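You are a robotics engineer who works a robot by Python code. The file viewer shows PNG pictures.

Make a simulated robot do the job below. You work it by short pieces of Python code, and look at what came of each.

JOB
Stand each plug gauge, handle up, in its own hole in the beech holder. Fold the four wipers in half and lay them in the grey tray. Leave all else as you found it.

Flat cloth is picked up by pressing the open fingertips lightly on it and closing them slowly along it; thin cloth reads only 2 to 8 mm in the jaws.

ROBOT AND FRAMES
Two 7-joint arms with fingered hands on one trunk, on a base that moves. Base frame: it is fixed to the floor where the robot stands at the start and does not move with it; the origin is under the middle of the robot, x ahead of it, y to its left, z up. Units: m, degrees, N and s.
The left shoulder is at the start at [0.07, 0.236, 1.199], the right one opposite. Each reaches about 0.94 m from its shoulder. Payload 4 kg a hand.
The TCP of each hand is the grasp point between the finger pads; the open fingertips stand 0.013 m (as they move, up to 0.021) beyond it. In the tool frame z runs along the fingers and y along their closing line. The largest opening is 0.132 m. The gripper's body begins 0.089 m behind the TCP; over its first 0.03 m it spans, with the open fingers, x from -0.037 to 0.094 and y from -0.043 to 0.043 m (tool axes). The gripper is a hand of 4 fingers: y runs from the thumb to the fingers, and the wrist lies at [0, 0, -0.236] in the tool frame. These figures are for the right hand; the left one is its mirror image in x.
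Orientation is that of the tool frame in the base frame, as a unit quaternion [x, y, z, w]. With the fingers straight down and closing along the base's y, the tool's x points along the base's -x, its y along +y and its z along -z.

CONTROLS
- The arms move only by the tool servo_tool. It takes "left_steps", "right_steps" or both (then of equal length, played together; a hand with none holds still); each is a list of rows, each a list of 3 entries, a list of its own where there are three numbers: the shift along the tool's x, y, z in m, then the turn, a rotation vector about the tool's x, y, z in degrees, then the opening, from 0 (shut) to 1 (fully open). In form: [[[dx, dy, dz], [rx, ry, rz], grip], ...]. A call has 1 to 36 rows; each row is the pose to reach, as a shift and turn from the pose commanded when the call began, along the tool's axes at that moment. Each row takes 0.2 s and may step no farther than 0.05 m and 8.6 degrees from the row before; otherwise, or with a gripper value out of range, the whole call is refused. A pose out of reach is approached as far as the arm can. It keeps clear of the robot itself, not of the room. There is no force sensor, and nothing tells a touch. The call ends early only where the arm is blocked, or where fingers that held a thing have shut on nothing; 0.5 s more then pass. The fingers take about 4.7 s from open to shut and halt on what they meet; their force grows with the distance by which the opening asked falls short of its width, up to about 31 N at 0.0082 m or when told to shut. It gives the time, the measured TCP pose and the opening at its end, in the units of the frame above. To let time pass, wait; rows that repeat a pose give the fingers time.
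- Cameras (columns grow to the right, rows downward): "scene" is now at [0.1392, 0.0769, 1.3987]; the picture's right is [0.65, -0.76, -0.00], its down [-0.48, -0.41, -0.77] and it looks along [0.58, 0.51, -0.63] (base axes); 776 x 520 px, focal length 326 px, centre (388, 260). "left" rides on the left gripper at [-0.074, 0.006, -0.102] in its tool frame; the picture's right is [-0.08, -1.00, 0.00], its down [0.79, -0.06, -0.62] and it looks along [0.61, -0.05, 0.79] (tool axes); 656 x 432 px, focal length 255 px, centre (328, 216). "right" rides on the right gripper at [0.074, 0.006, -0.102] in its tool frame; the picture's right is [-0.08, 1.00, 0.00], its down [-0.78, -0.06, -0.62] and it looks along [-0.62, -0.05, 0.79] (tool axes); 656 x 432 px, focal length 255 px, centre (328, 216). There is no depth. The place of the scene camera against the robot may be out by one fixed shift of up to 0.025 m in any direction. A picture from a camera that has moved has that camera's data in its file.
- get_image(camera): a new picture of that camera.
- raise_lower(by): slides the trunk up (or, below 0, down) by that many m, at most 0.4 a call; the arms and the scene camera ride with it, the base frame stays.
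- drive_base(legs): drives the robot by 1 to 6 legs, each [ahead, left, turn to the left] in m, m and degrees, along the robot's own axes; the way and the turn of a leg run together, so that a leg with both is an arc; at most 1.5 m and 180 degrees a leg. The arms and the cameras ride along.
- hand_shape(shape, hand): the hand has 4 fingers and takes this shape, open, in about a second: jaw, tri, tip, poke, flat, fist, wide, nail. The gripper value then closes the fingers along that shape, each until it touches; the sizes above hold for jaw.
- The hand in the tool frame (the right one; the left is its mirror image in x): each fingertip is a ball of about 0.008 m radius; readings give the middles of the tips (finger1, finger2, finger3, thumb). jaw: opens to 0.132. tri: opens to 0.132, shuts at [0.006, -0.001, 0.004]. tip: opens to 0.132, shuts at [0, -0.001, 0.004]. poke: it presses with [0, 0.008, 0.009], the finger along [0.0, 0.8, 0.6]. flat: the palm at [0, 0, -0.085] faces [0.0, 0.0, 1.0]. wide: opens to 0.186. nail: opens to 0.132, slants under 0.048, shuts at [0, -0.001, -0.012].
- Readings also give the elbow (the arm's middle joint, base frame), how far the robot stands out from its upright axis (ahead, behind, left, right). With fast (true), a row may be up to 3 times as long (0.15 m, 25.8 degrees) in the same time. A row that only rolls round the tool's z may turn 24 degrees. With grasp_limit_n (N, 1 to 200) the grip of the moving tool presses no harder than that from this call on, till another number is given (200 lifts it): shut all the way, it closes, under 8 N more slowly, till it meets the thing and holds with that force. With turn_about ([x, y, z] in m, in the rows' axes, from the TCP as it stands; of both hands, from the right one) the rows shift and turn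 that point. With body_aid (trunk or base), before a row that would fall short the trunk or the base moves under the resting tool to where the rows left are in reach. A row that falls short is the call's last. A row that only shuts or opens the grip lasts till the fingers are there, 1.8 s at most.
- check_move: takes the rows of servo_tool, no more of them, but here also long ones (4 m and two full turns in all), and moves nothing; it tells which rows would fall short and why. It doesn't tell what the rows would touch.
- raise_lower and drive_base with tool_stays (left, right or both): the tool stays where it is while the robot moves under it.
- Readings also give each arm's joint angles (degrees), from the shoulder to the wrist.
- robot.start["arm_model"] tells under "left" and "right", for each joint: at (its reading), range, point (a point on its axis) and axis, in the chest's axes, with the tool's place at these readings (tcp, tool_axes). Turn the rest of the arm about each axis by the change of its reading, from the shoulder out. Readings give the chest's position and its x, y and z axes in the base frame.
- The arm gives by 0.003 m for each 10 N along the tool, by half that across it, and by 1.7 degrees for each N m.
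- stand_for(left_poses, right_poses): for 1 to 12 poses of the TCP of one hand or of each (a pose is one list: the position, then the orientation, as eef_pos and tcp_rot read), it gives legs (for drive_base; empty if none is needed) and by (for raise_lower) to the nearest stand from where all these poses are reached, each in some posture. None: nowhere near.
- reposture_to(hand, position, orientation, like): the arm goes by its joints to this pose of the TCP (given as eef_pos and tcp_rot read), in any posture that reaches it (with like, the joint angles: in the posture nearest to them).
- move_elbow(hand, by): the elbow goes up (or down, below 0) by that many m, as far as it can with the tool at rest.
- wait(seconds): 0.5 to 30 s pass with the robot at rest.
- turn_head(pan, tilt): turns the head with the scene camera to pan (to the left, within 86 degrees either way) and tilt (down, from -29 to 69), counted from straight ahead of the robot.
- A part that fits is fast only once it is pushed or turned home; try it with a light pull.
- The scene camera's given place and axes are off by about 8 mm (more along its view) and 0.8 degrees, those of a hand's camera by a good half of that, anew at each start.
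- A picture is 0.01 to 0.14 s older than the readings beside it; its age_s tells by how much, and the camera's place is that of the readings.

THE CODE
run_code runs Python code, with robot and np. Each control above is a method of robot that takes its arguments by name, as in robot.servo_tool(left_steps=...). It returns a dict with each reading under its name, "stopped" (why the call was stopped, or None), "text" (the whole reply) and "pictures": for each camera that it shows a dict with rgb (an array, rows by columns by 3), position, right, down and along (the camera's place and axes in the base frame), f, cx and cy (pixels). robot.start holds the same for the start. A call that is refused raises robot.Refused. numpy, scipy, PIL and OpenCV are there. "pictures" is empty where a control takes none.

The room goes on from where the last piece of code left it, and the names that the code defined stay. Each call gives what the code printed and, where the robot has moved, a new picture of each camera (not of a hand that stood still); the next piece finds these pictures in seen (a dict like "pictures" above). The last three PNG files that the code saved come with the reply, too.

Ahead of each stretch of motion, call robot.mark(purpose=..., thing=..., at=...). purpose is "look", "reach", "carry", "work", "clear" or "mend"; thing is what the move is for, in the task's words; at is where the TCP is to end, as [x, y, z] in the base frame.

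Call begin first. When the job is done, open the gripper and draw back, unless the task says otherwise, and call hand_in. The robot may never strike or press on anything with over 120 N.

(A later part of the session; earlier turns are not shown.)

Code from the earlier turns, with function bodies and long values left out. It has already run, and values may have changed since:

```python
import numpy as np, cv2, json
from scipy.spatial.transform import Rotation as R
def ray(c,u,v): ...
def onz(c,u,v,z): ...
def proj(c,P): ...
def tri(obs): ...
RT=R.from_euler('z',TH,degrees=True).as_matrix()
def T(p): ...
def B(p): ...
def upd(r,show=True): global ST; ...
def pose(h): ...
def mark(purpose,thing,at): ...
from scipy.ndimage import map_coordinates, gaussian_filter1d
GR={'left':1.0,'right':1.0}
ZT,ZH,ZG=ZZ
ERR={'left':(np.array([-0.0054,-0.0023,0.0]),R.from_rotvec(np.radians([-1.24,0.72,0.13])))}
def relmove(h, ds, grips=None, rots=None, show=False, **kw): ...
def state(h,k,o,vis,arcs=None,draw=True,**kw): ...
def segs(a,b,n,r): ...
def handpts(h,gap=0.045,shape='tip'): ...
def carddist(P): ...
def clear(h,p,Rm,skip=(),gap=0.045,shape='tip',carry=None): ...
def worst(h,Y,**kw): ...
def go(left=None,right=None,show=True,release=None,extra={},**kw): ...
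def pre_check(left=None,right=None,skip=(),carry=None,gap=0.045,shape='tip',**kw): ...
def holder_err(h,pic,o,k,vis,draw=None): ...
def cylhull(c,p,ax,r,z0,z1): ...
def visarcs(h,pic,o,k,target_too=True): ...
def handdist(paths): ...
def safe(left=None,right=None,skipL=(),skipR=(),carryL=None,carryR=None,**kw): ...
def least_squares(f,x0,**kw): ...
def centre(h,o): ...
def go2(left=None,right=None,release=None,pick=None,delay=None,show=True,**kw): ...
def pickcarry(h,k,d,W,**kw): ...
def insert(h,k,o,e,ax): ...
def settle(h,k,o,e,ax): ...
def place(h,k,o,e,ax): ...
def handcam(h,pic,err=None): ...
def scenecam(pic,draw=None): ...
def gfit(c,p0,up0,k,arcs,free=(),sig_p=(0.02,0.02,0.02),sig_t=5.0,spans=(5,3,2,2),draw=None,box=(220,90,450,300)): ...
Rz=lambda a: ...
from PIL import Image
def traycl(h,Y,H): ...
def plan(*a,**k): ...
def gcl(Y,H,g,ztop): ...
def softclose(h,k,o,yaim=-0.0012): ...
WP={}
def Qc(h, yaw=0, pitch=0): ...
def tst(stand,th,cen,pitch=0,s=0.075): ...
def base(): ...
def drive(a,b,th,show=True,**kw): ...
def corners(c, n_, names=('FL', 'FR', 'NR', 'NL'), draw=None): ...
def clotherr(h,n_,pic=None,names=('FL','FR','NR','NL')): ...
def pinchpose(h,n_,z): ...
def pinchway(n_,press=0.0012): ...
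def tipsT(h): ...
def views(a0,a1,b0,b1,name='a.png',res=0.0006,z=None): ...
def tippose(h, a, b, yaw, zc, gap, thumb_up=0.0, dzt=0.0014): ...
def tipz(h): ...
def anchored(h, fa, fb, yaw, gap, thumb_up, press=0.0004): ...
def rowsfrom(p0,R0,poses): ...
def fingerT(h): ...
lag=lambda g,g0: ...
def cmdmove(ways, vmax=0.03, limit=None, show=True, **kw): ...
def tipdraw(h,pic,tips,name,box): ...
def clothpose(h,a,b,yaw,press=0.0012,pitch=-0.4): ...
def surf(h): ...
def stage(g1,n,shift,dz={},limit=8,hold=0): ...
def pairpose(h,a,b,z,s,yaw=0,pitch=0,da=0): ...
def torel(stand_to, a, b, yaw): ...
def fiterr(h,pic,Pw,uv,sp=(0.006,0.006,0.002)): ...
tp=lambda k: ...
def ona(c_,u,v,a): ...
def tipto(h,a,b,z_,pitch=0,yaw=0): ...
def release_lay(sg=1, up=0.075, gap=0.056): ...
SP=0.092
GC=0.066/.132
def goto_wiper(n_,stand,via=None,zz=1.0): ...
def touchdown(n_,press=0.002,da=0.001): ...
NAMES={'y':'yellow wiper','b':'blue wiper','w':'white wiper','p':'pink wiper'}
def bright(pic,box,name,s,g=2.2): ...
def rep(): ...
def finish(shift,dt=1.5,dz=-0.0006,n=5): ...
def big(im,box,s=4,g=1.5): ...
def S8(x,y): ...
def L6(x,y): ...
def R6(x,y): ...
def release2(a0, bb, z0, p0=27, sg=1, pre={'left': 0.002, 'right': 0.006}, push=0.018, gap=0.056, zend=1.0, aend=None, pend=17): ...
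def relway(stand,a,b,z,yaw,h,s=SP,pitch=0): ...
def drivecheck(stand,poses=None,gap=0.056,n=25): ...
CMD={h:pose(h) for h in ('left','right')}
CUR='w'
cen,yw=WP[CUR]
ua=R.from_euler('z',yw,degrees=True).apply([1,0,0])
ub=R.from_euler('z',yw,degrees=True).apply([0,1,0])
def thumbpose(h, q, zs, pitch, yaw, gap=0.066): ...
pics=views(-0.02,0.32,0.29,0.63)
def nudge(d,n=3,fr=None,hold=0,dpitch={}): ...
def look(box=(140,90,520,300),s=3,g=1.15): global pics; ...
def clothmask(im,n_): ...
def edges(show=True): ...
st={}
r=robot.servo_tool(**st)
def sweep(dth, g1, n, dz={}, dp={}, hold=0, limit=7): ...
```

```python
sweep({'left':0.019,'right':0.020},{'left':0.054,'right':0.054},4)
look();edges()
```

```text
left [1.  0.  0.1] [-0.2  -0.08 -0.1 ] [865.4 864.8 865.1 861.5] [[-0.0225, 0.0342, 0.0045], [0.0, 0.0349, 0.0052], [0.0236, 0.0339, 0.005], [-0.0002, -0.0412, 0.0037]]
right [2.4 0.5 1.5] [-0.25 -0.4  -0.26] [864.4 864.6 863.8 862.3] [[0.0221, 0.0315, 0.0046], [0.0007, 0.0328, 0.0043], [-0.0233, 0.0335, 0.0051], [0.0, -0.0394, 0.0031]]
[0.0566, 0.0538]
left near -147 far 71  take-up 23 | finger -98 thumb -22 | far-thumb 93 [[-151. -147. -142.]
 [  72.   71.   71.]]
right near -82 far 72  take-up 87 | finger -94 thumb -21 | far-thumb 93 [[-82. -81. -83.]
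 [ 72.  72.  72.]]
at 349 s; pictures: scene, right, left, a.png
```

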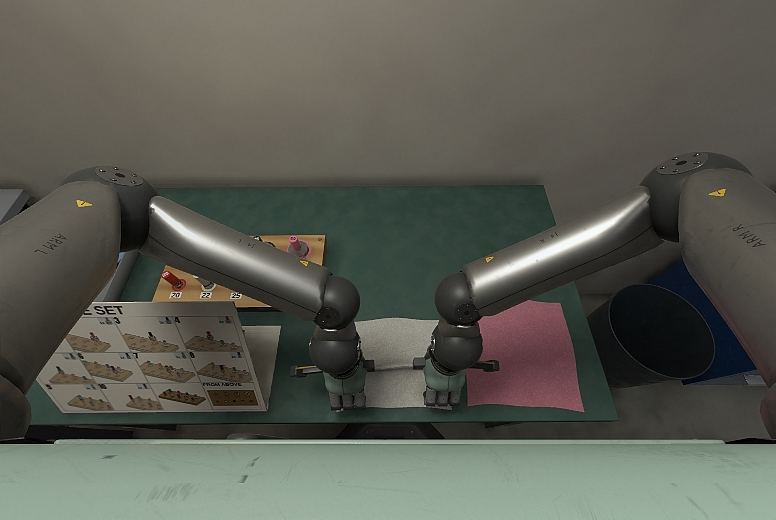

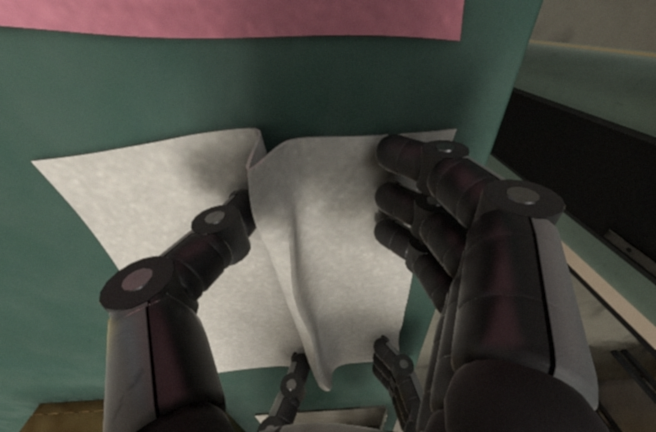

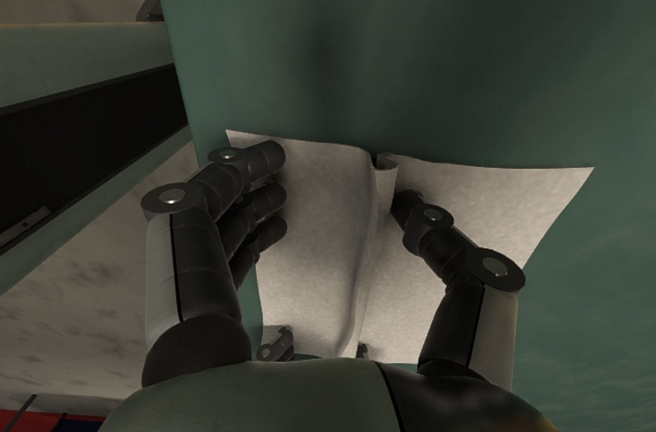

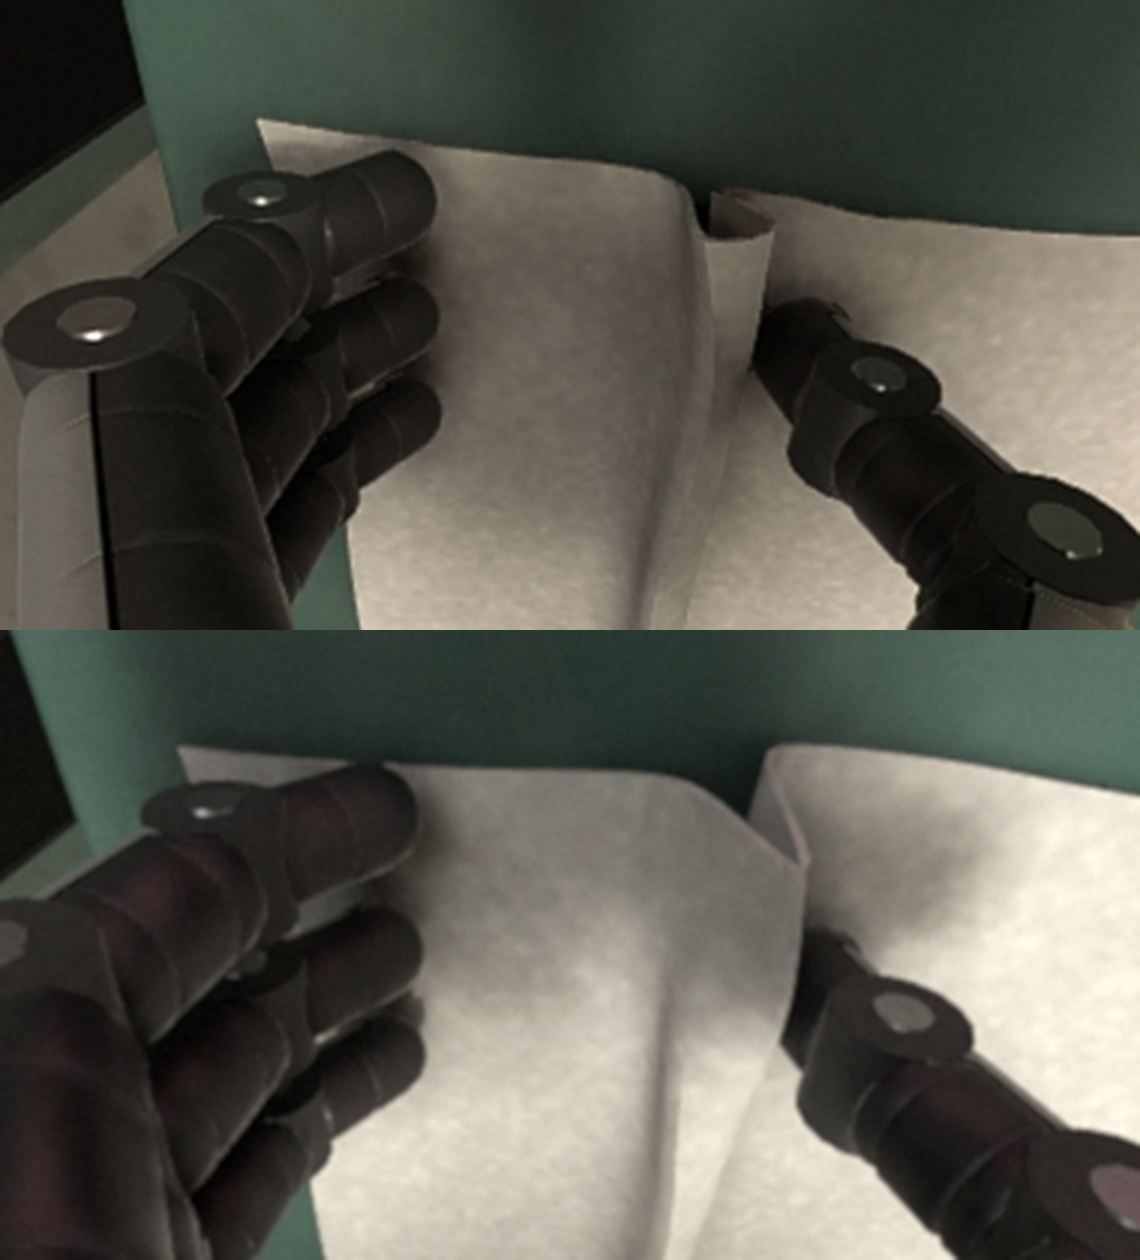

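```python
cl=handcam('left',pics['left']);cr=handcam('right',pics['right'])
def W(P): return (np.r_[(P-np.r_[cen[:2],0])@ua,(P-np.r_[cen[:2],0])@ub,P[2]-ZT]*1000).round(1)
print('NL',W(T(onz(cl,226,129.5,ZT+0.001))),'FL',W(T(onz(cl,594,167,ZT+0.001))))
print('NR',W(T(onz(cr,456.5,128.5,ZT+0.001))),'FR',W(T(onz(cr,31,160.5,ZT+0.001))))
P,e=tri([(cl,385,169),(cr,325,390)]);print('left loop top',W(T(P)),e)
for c_,uv,b_ in ((cl,(385,169),116),(cr,(247,168),-124)):
    d=ray(c_,*uv)@RT;p=T(c_['position']);t=(b_/1000-(p-np.r_[cen[:2],0])@ub)/(d@ub);print(W(p+d*t))
Image.fromarray(np.hstack([big(pics['left']['rgb'],(330,130,450,400),5,1.3)[:1100],big(pics['right']['rgb'],(230,180,350,432),5,1.3)[-1100:]])).save('a.png')
```

```text
NL [-120.3  121.8    1. ] FL [ 69.1 119.3   1. ]
NR [-122.7 -119.1    1. ] FR [  71.3 -121.4    1. ]
left loop top [-42.8 118.2  21.7] [array([-1. , -0.2]), array([-0.4,  0.2])]
[-41.3 116.   17.3]
[ -36.4 -124.    33.3]
at 349 s; pictures: a.png
```

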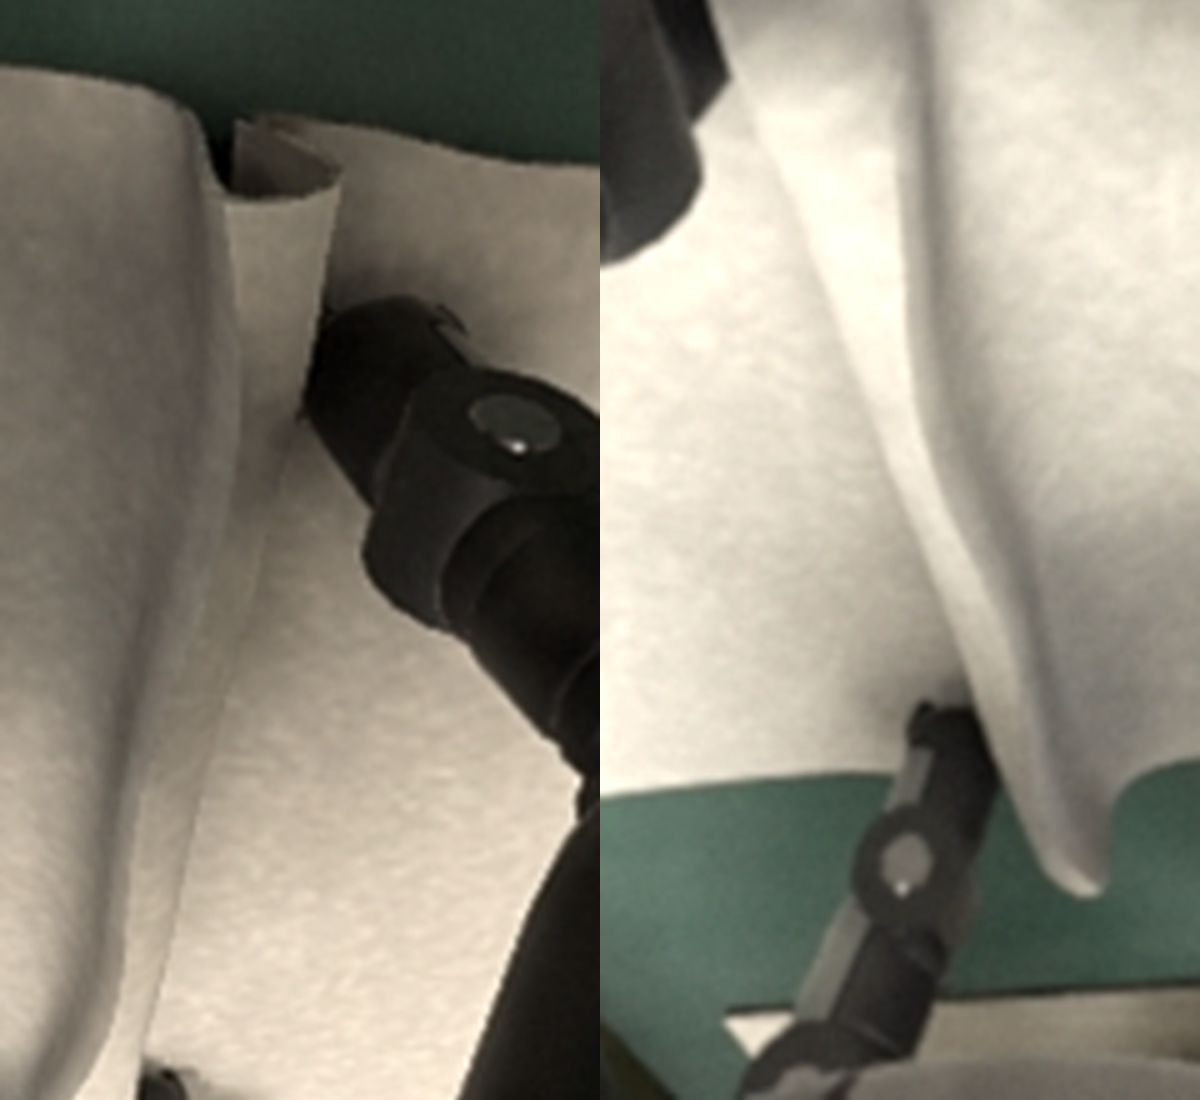

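```python
mark('reach',NAMES[CUR],CMD['left'][0]+ua*0.015)
sweep({'left':0.005,'right':0.005},{'left':0.018,'right':0.018},7,dz={'left':-0.0004,'right':0.0007},hold=1)
look((200,100,500,300),4);edges()
```

```text
left [ 0.5 -0.2 -0.9] [-0.18  0.08 -0.03] [863.9 863.8 863.4 863. ] [[-0.0225, 0.0125, 0.0038], [-0.0004, 0.012, 0.0039], [0.0226, 0.0119, 0.0044], [0.0005, -0.015, 0.0018]]
right [-0.5  1.  -0.3] [-0.3   0.17 -0.25] [862.4 863.4 862.8 862.7] [[0.023, 0.0111, 0.0051], [-0.0008, 0.0107, 0.004], [-0.0234, 0.0103, 0.0045], [0.0003, -0.019, 0.0019]]
[0.0154, 0.0179]
left near -119 far 62  take-up 60 | finger -62 thumb -35 | far-thumb 97 [[-142. -119. -119.]
 [  62.   62.   61.]]
right near -118 far 56  take-up 66 | finger -61 thumb -32 | far-thumb 88 [[-118. -118. -119.]
 [  56.   56.   56.]]
at 352 s; pictures: scene, right, left, a.png
```

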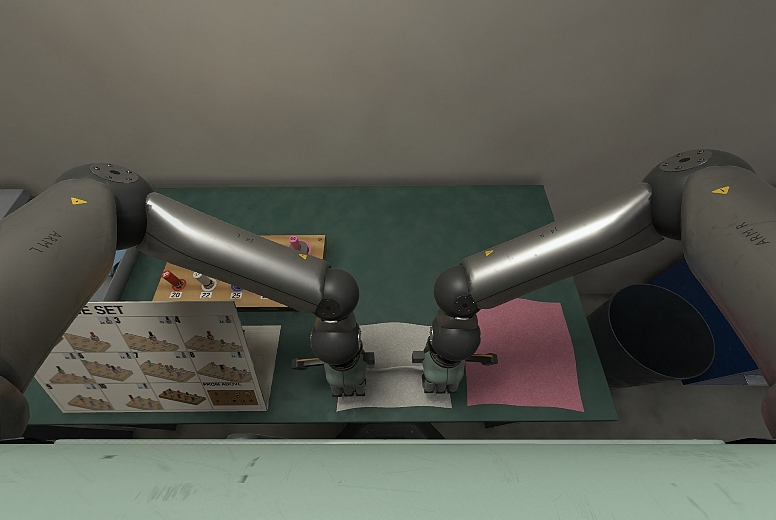

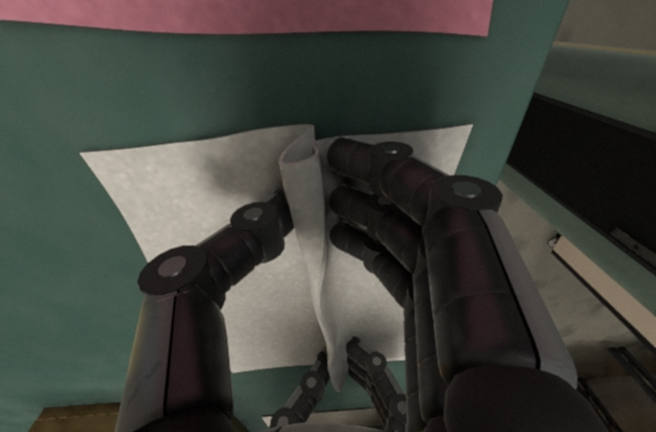

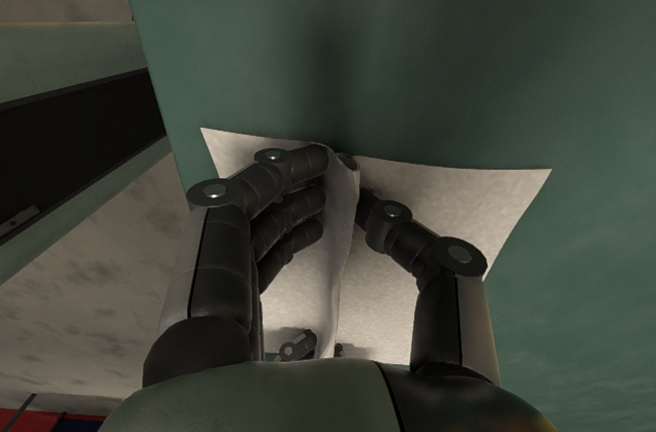

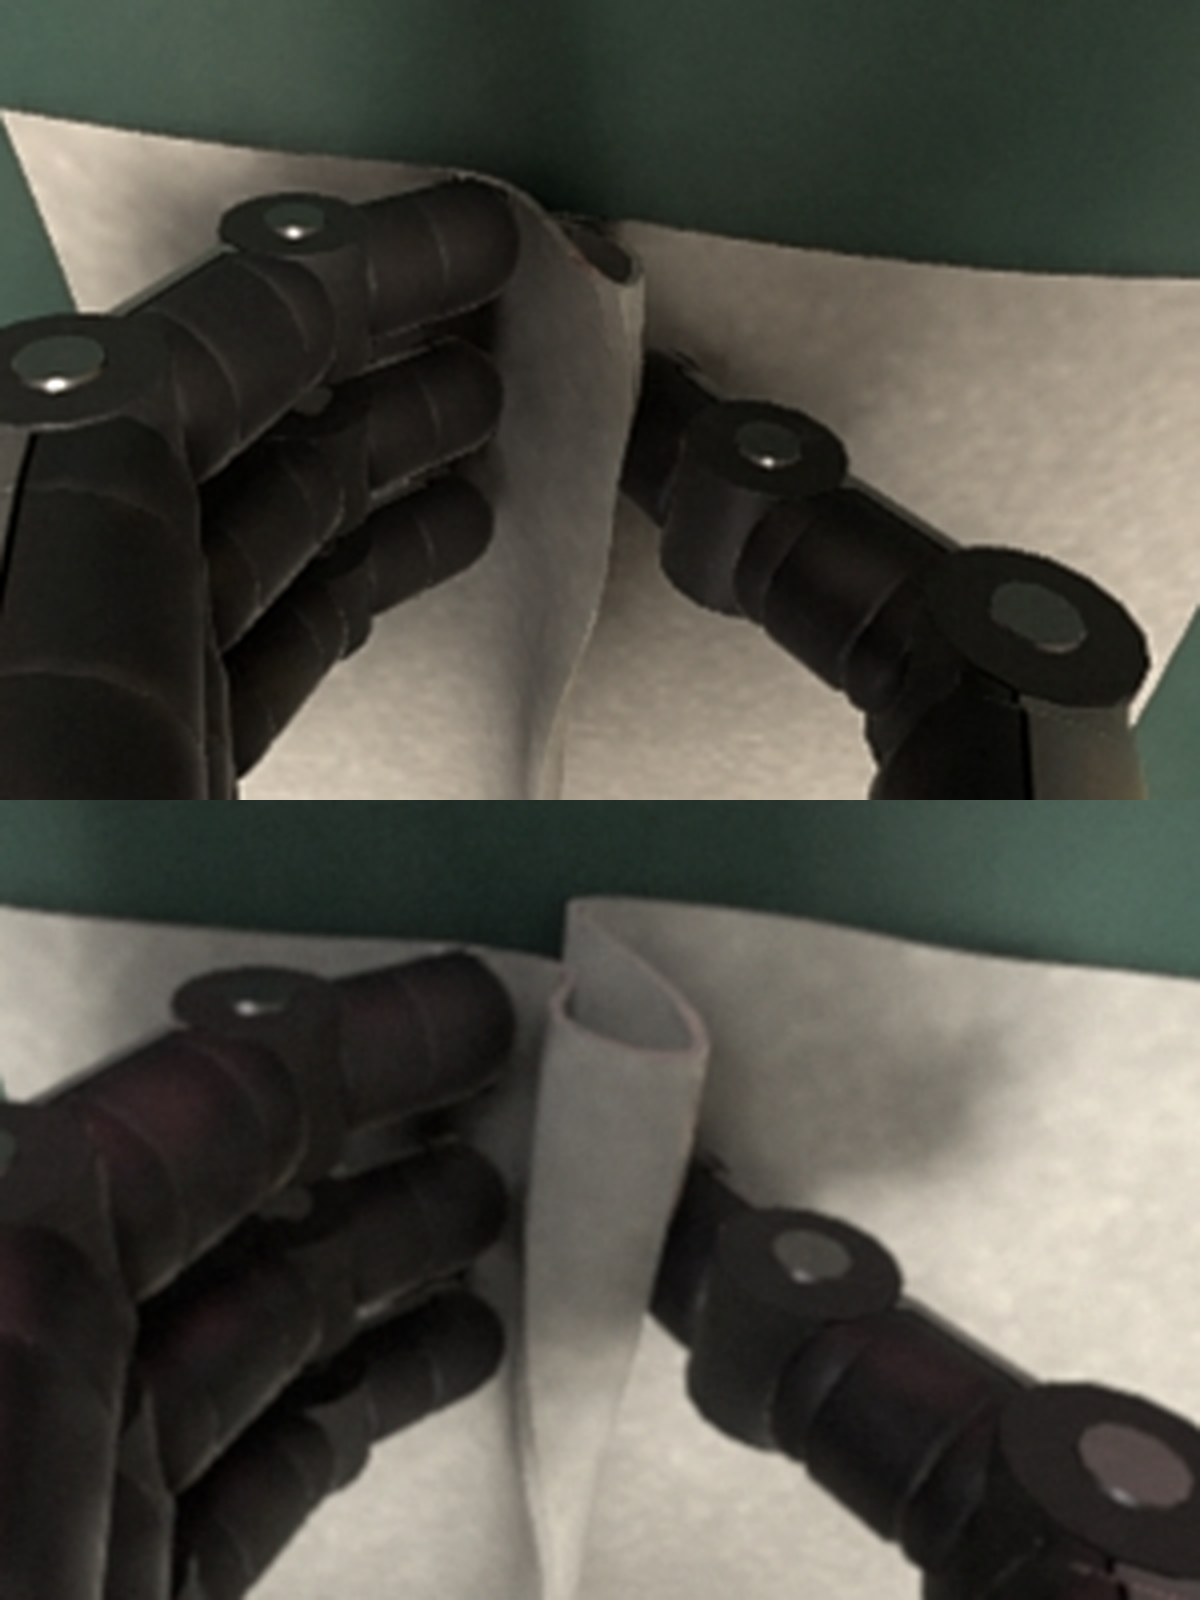

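```python
sweep({'left':-0.013,'right':-0.009},{'left':0.018,'right':0.018},3,dz={'left':0.0003,'right':0.0006},dp={'left':0.6,'right':1.2})
look((200,100,500,300),4);edges()
```

```text
left [ 0.7 -0.2 -0.2] [-0.08  0.02  0.13] [863.3 863.8 863.5 862.8] [[-0.0228, 0.0154, 0.0054], [0.0, 0.0118, 0.0048], [0.0228, 0.0132, 0.0052], [0.0007, -0.0172, 0.0031]]
right [-0.4  0.7  0.3] [-0.3   0.32 -0.17] [863.2 863.7 863.1 863.1] [[0.0227, 0.0099, 0.0053], [-0.0003, 0.0101, 0.0047], [-0.0229, 0.0082, 0.0051], [0.0003, -0.02, 0.0031]]
[0.0139, 0.0123]
left near -110 far 66  take-up 65 | finger -49 thumb -20 | far-thumb 85 [[-109. -110. -111.]
 [  66.   66.   65.]]
right near -109 far 57  take-up 75 | finger -52 thumb -22 | far-thumb 78 [[-109. -109. -110.]
 [  57.   57.   57.]]
at 354 s; pictures: scene, right, left, a.png
```

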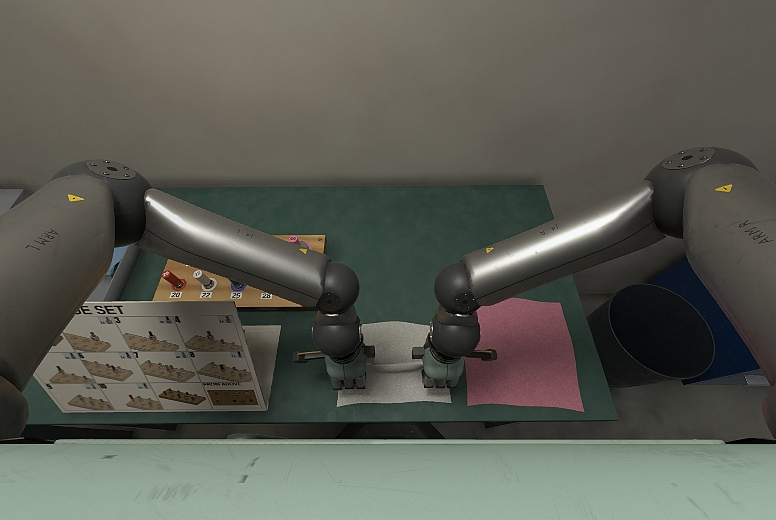

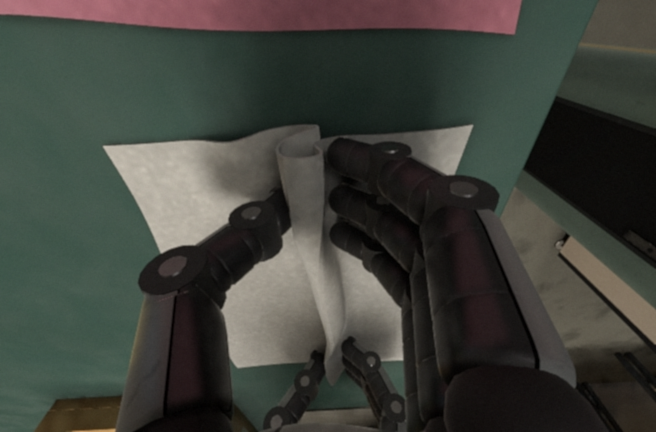

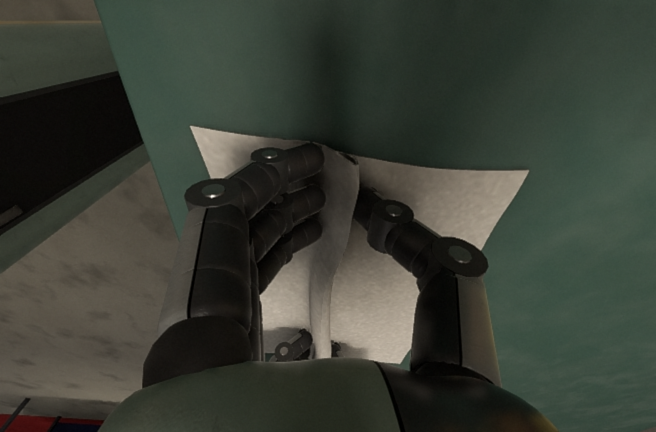

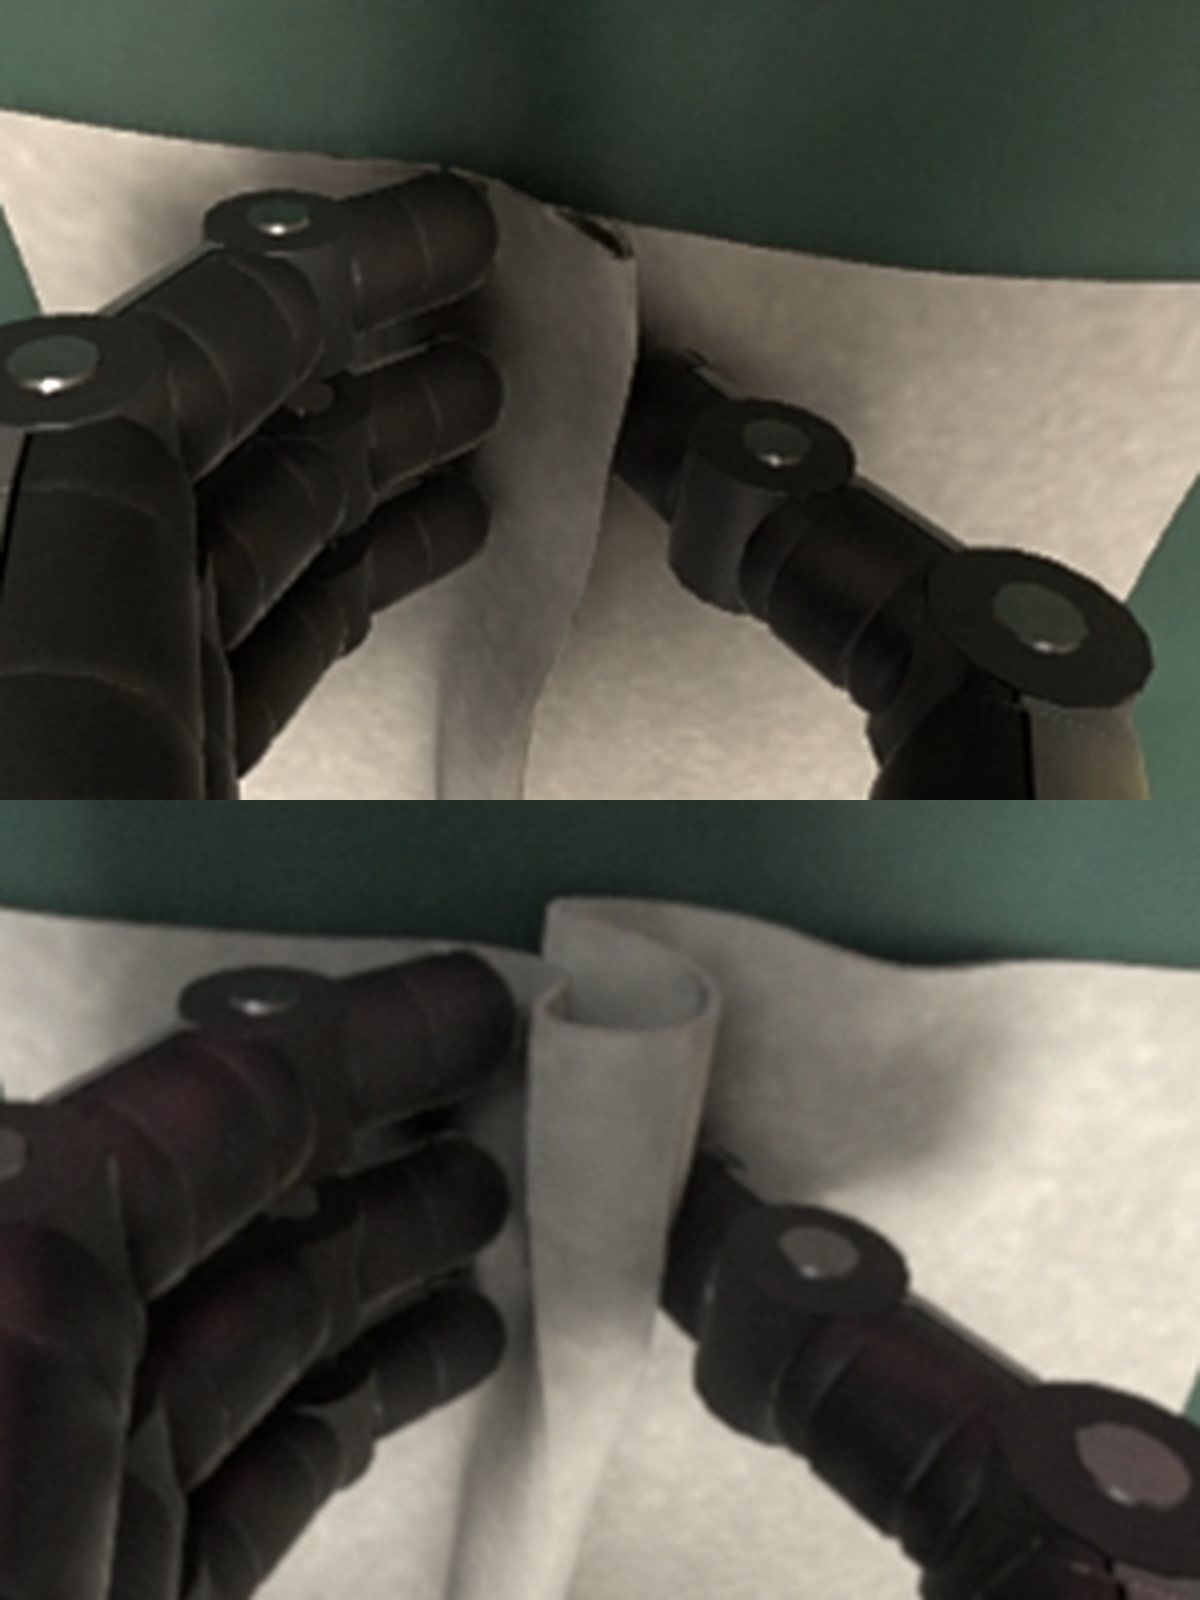

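```python
sweep({'left':0.004,'right':0.004},{'left':0.0,'right':0.0},2,hold=3,limit=7)
look((200,100,500,300),4);edges()
```

```text
left [ 1.2 -0.5 -0.7] [-0.16 -0.05 -0.03] [863.5 862.3 863.6 863.7] [[-0.023, 0.0083, 0.0044], [0.0008, 0.0083, 0.0057], [0.0236, 0.0079, 0.0044], [0.0002, -0.0116, 0.0019]]
right [0.  0.4 0.1] [-0.23  0.23 -0.1 ] [863.2 863.5 864.3 864.6] [[0.023, 0.0043, 0.005], [0.0, 0.0049, 0.0046], [-0.0235, 0.0028, 0.0037], [-0.0003, -0.0132, 0.0015]]
[0.0078, 0.0048]
left near -96 far 68  take-up 76 | finger -40 thumb -20 | far-thumb 88 [[-95. -96. -97.]
 [ 69.  68. -69.]]
right near -95 far 57  take-up 89 | finger -41 thumb -23 | far-thumb 79 [[-95. -95. -95.]
 [ 57.  57.  57.]]
at 355 s; pictures: scene, right, left, a.png
```

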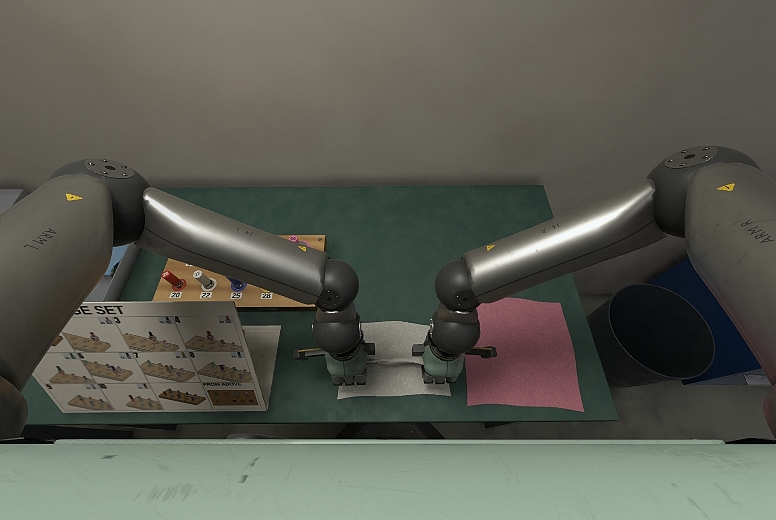

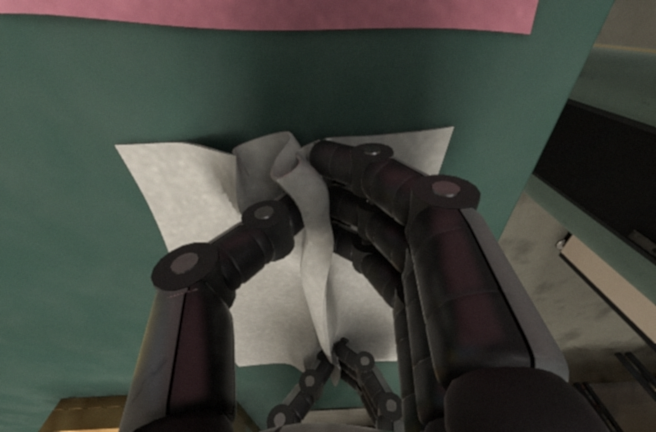

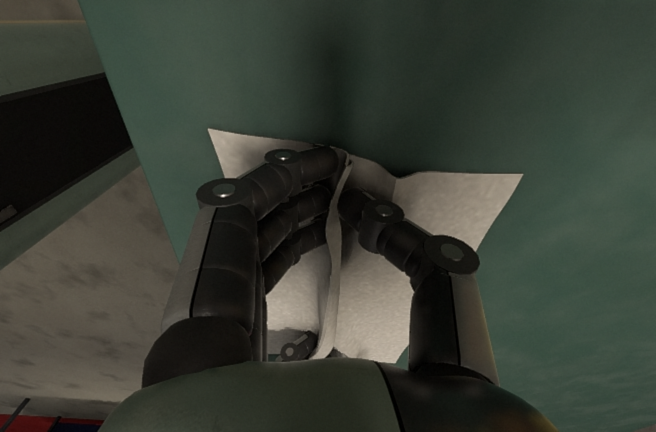

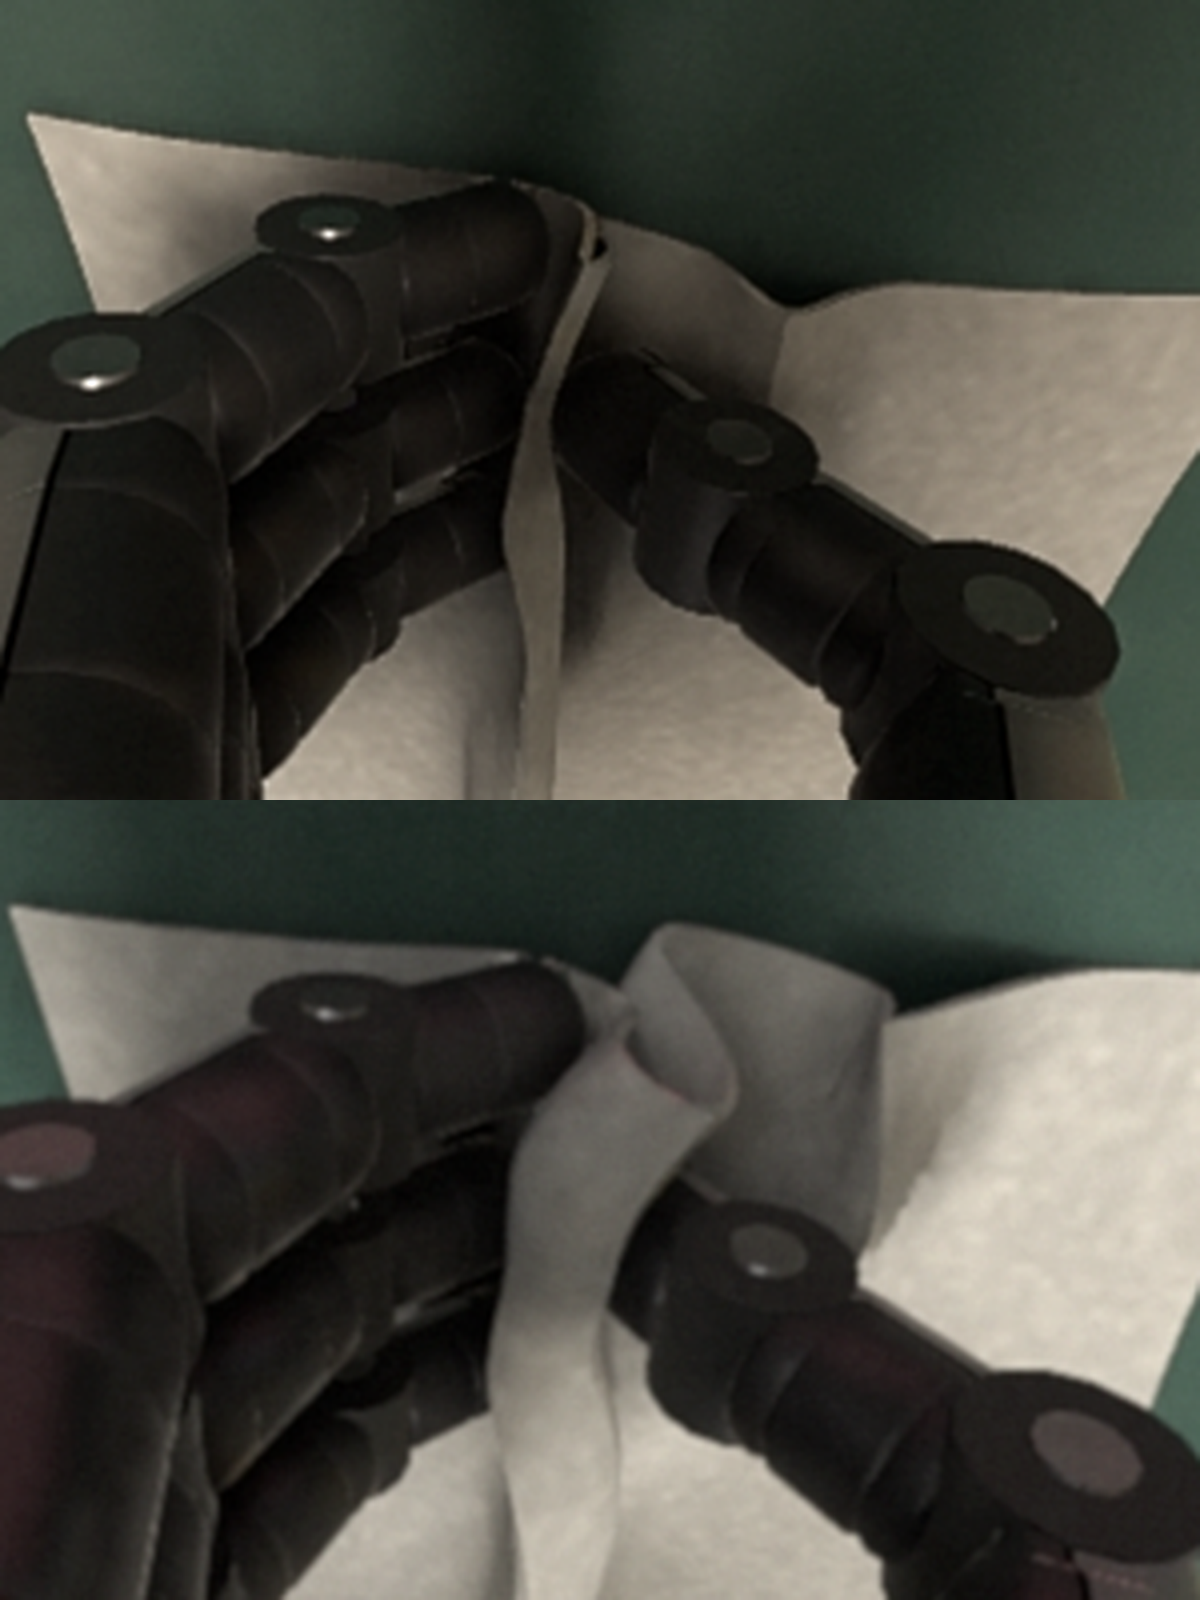

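```python
mark('mend',NAMES[CUR],CMD['left'][0]-ua*0.02)
st={}
for h,d1,d2,dpp in (('left',0.011,0.008,-0.6),('right',0.019,0.009,-1.2)):
    p0,R0=CMD[h];P=[]
    for f in (0.35,0.75,1.0): P.append((p0-ua*d1*f+[0,0,0.0015*f],R0,0.0))
    p1=P[-1][0];n=12
    for f in np.linspace(0,1,n+1)[1:]:
        P.append((p1-ua*d2*f+[0,0,0.003*min(1,2*f)],R.from_rotvec(-ub*np.radians(dpp*f))*R0,min(GC,GC*(f+1/n))))
    st[h+'_steps']=rowsfrom(p0,R0,P);CMD[h]=P[-1][:2];GR[h]=GC
r=robot.servo_tool(**st);upd(r,False);rep();look();edges()
```

```text
left [ 1.9 -0.2 -1. ] [-0.12 -0.17 -0.1 ] [868.  867.9 868.5 864.8] [[-0.0232, 0.0401, 0.0054], [-0.0002, 0.04, 0.0056], [0.0232, 0.0401, 0.0051], [0.0003, -0.0417, 0.0038]]
right [ 0.3  0.3 -0.7] [-0.2   0.25 -0.01] [868.7 866.9 867.1 864.3] [[0.0236, 0.04, 0.0046], [-0.0003, 0.0396, 0.0063], [-0.0232, 0.0404, 0.006], [0.0005, -0.0412, 0.0042]]
left near -84 far 69  take-up 88 | finger -90 thumb -8 | far-thumb 77 [[-142.  -84.  -84.]
 [  69.   69.  -20.]]
right near -80 far 54  take-up 106 | finger -104 thumb -23 | far-thumb 77 [[-80. -80. -91.]
 [ 54.  54.  54.]]
at 359 s; pictures: scene, right, left, a.png
```

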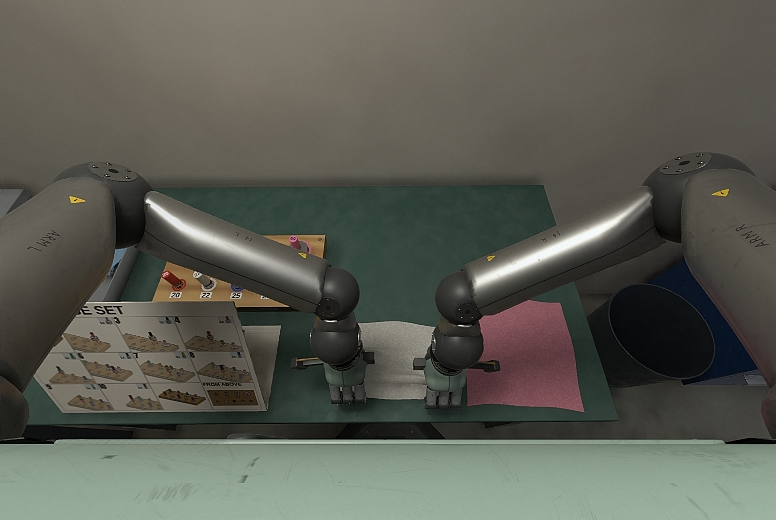

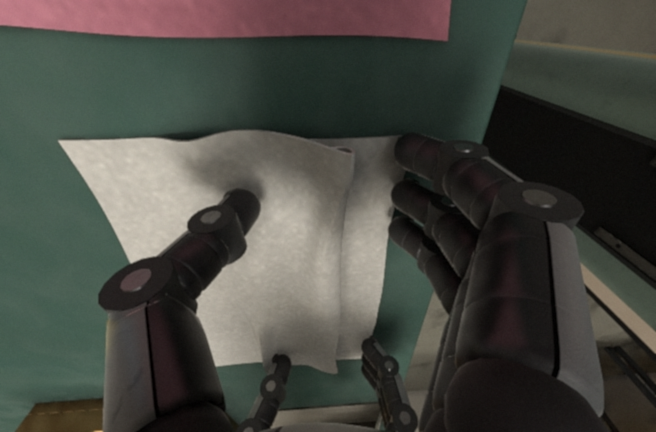

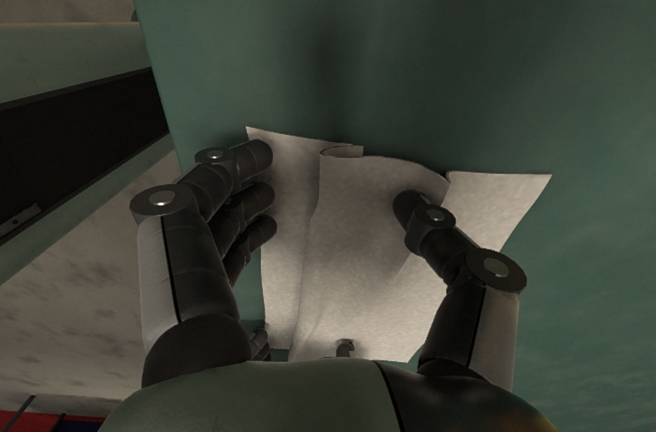

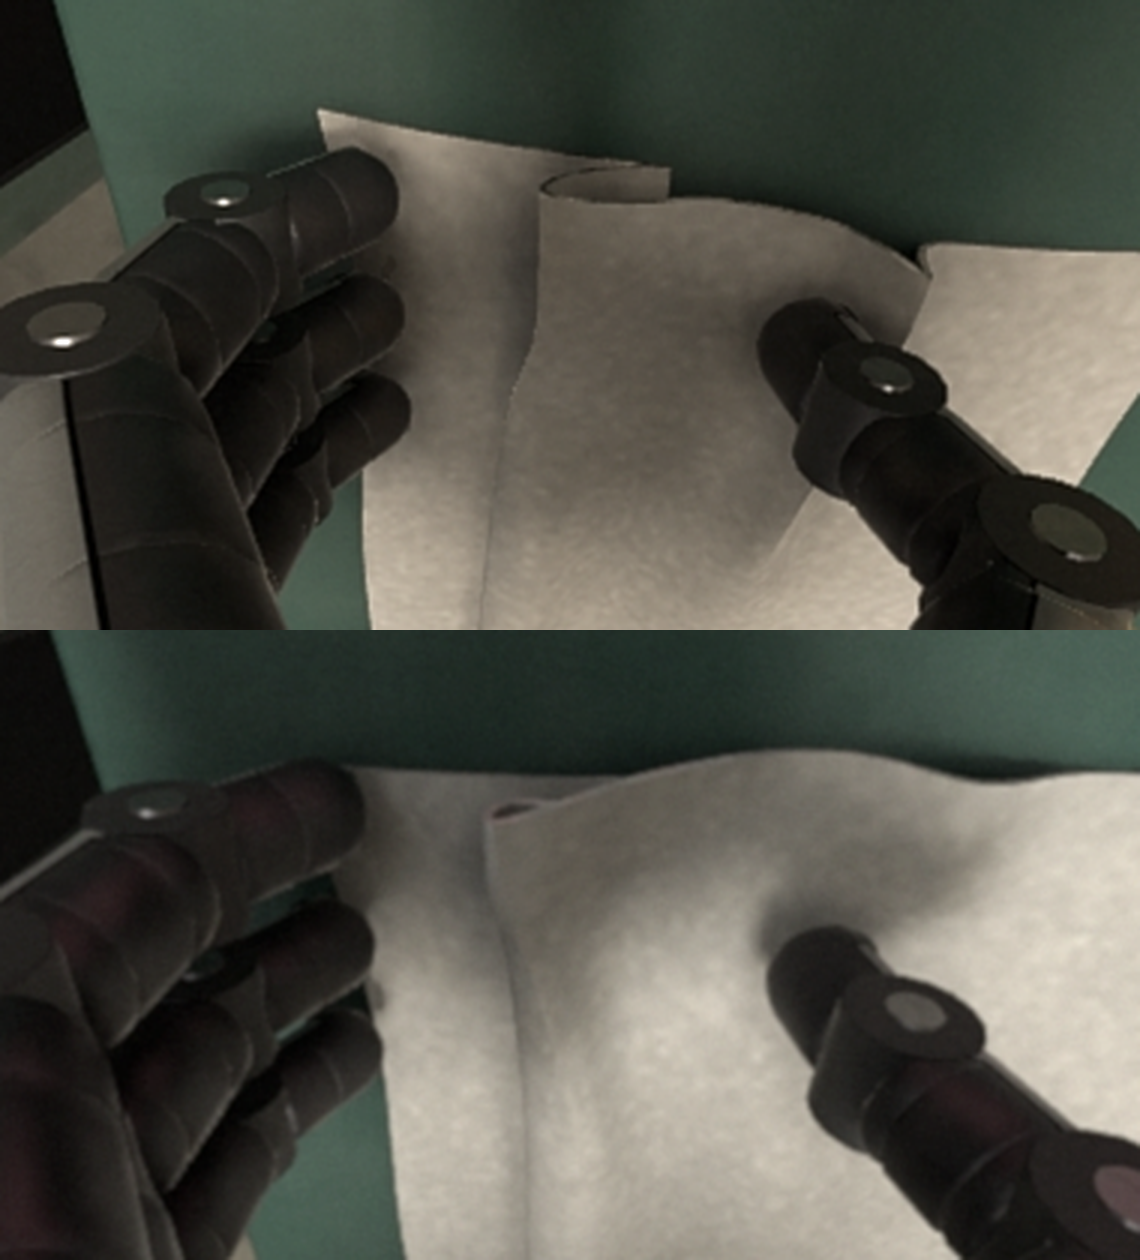

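```python
def corner(h,u,v): return W(T(onz(handcam(h,pics[h]),u,v,ZT+0.001)))
print(corner('left',246,126),corner('left',552,174),corner('right',386,136),corner('right',58,140))
def thumbat(h,a_,zs,pitch,gap):
    # told pose with the thumb a_ along the wiper from its first centre, its told underside at zs
    sg=1 if h=='left' else -1;q=cen+ua*a_+ub*sg*SP
    p,Rm=thumbpose(h,q,zs+ERR[h][0][2],pitch,yw,gap);return p,Rm,gap/.132
FE={'left':0.069,'right':0.054}
ways={}
for h,a0 in (('left',-0.008),('right',-0.023)):
    ways[h]=[(*thumbat(h,a0+0.008,0.884,-4,0.075),0.012),(*thumbat(h,FE[h]-0.026,0.884,-8,0.095),0.015),(*thumbat(h,FE[h]-0.021,0.869,-9,0.10),0.008)]
print(safe(**ways))
for h in ways: print(h,(pose(h)[0]-CMD[h][0]).round(4))
mark('mend',NAMES[CUR],ways['left'][-1][0])
cmdmove(ways);rep();look((60,90,600,300),2);edges()
```

```text
[-98.2 123.1   1. ] [ 66.8 111.7   1. ] [ -95.3 -117.2    1. ] [  52.  -128.4    1. ]
rows 8 every row is in reach {'left': {}, 'right': {}} hands 94.0
True
left [ 0.0019 -0.0002 -0.001 ]
right [ 0.0003  0.0003 -0.0007]
t 361.3 stopped None base [-0.1791  0.4705] -0.41 chest z 1.4477
  left [0.1416 0.5552 0.8905] yaw,tilts [-89.3   7.5   0.7] gap 0.0963 elbow [0.207 0.8   1.332] [72.4, 20.6, -118.0, 107.0, -62.8, -18.2, -4.4]
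  right [0.1244 0.3655 0.8909] yaw,tilts [90.6  9.5  0.4] gap 0.0978 elbow [0.202 0.12  1.341] [73.8, 23.5, -121.1, 110.1, -59.4, -17.0, -7.4]
left [ 0.8 -0.2 -1.3] [-0.03 -0.15 -0.02] [885.8 884.7 886.8 867.2] [[-0.0228, 0.0568, 0.0057], [-0.0004, 0.0562, 0.0067], [0.0226, 0.0572, 0.0048], [0.0006, -0.0593, 0.0047]]
right [ 0.5  0.6 -0.9] [ 0.08 -0.14 -0.12] [886.5 885.6 886.8 869. ] [[0.0233, 0.0576, 0.0055], [-0.0002, 0.0575, 0.0064], [-0.0231, 0.0575, 0.0052], [-0.0006, -0.0588, 0.0034]]
left near -98 far 68  take-up 75 | finger -66 thumb 49 | far-thumb 19 [[-97. -98. -98.]
 [ 68.  68. -15.]]
right near -109 far 54  take-up 77 | finger -82 thumb 33 | far-thumb 21 [[ -83. -109. -110.]
 [  55.   54.   54.]]
at 361 s; pictures: scene, right, left, a.png
```

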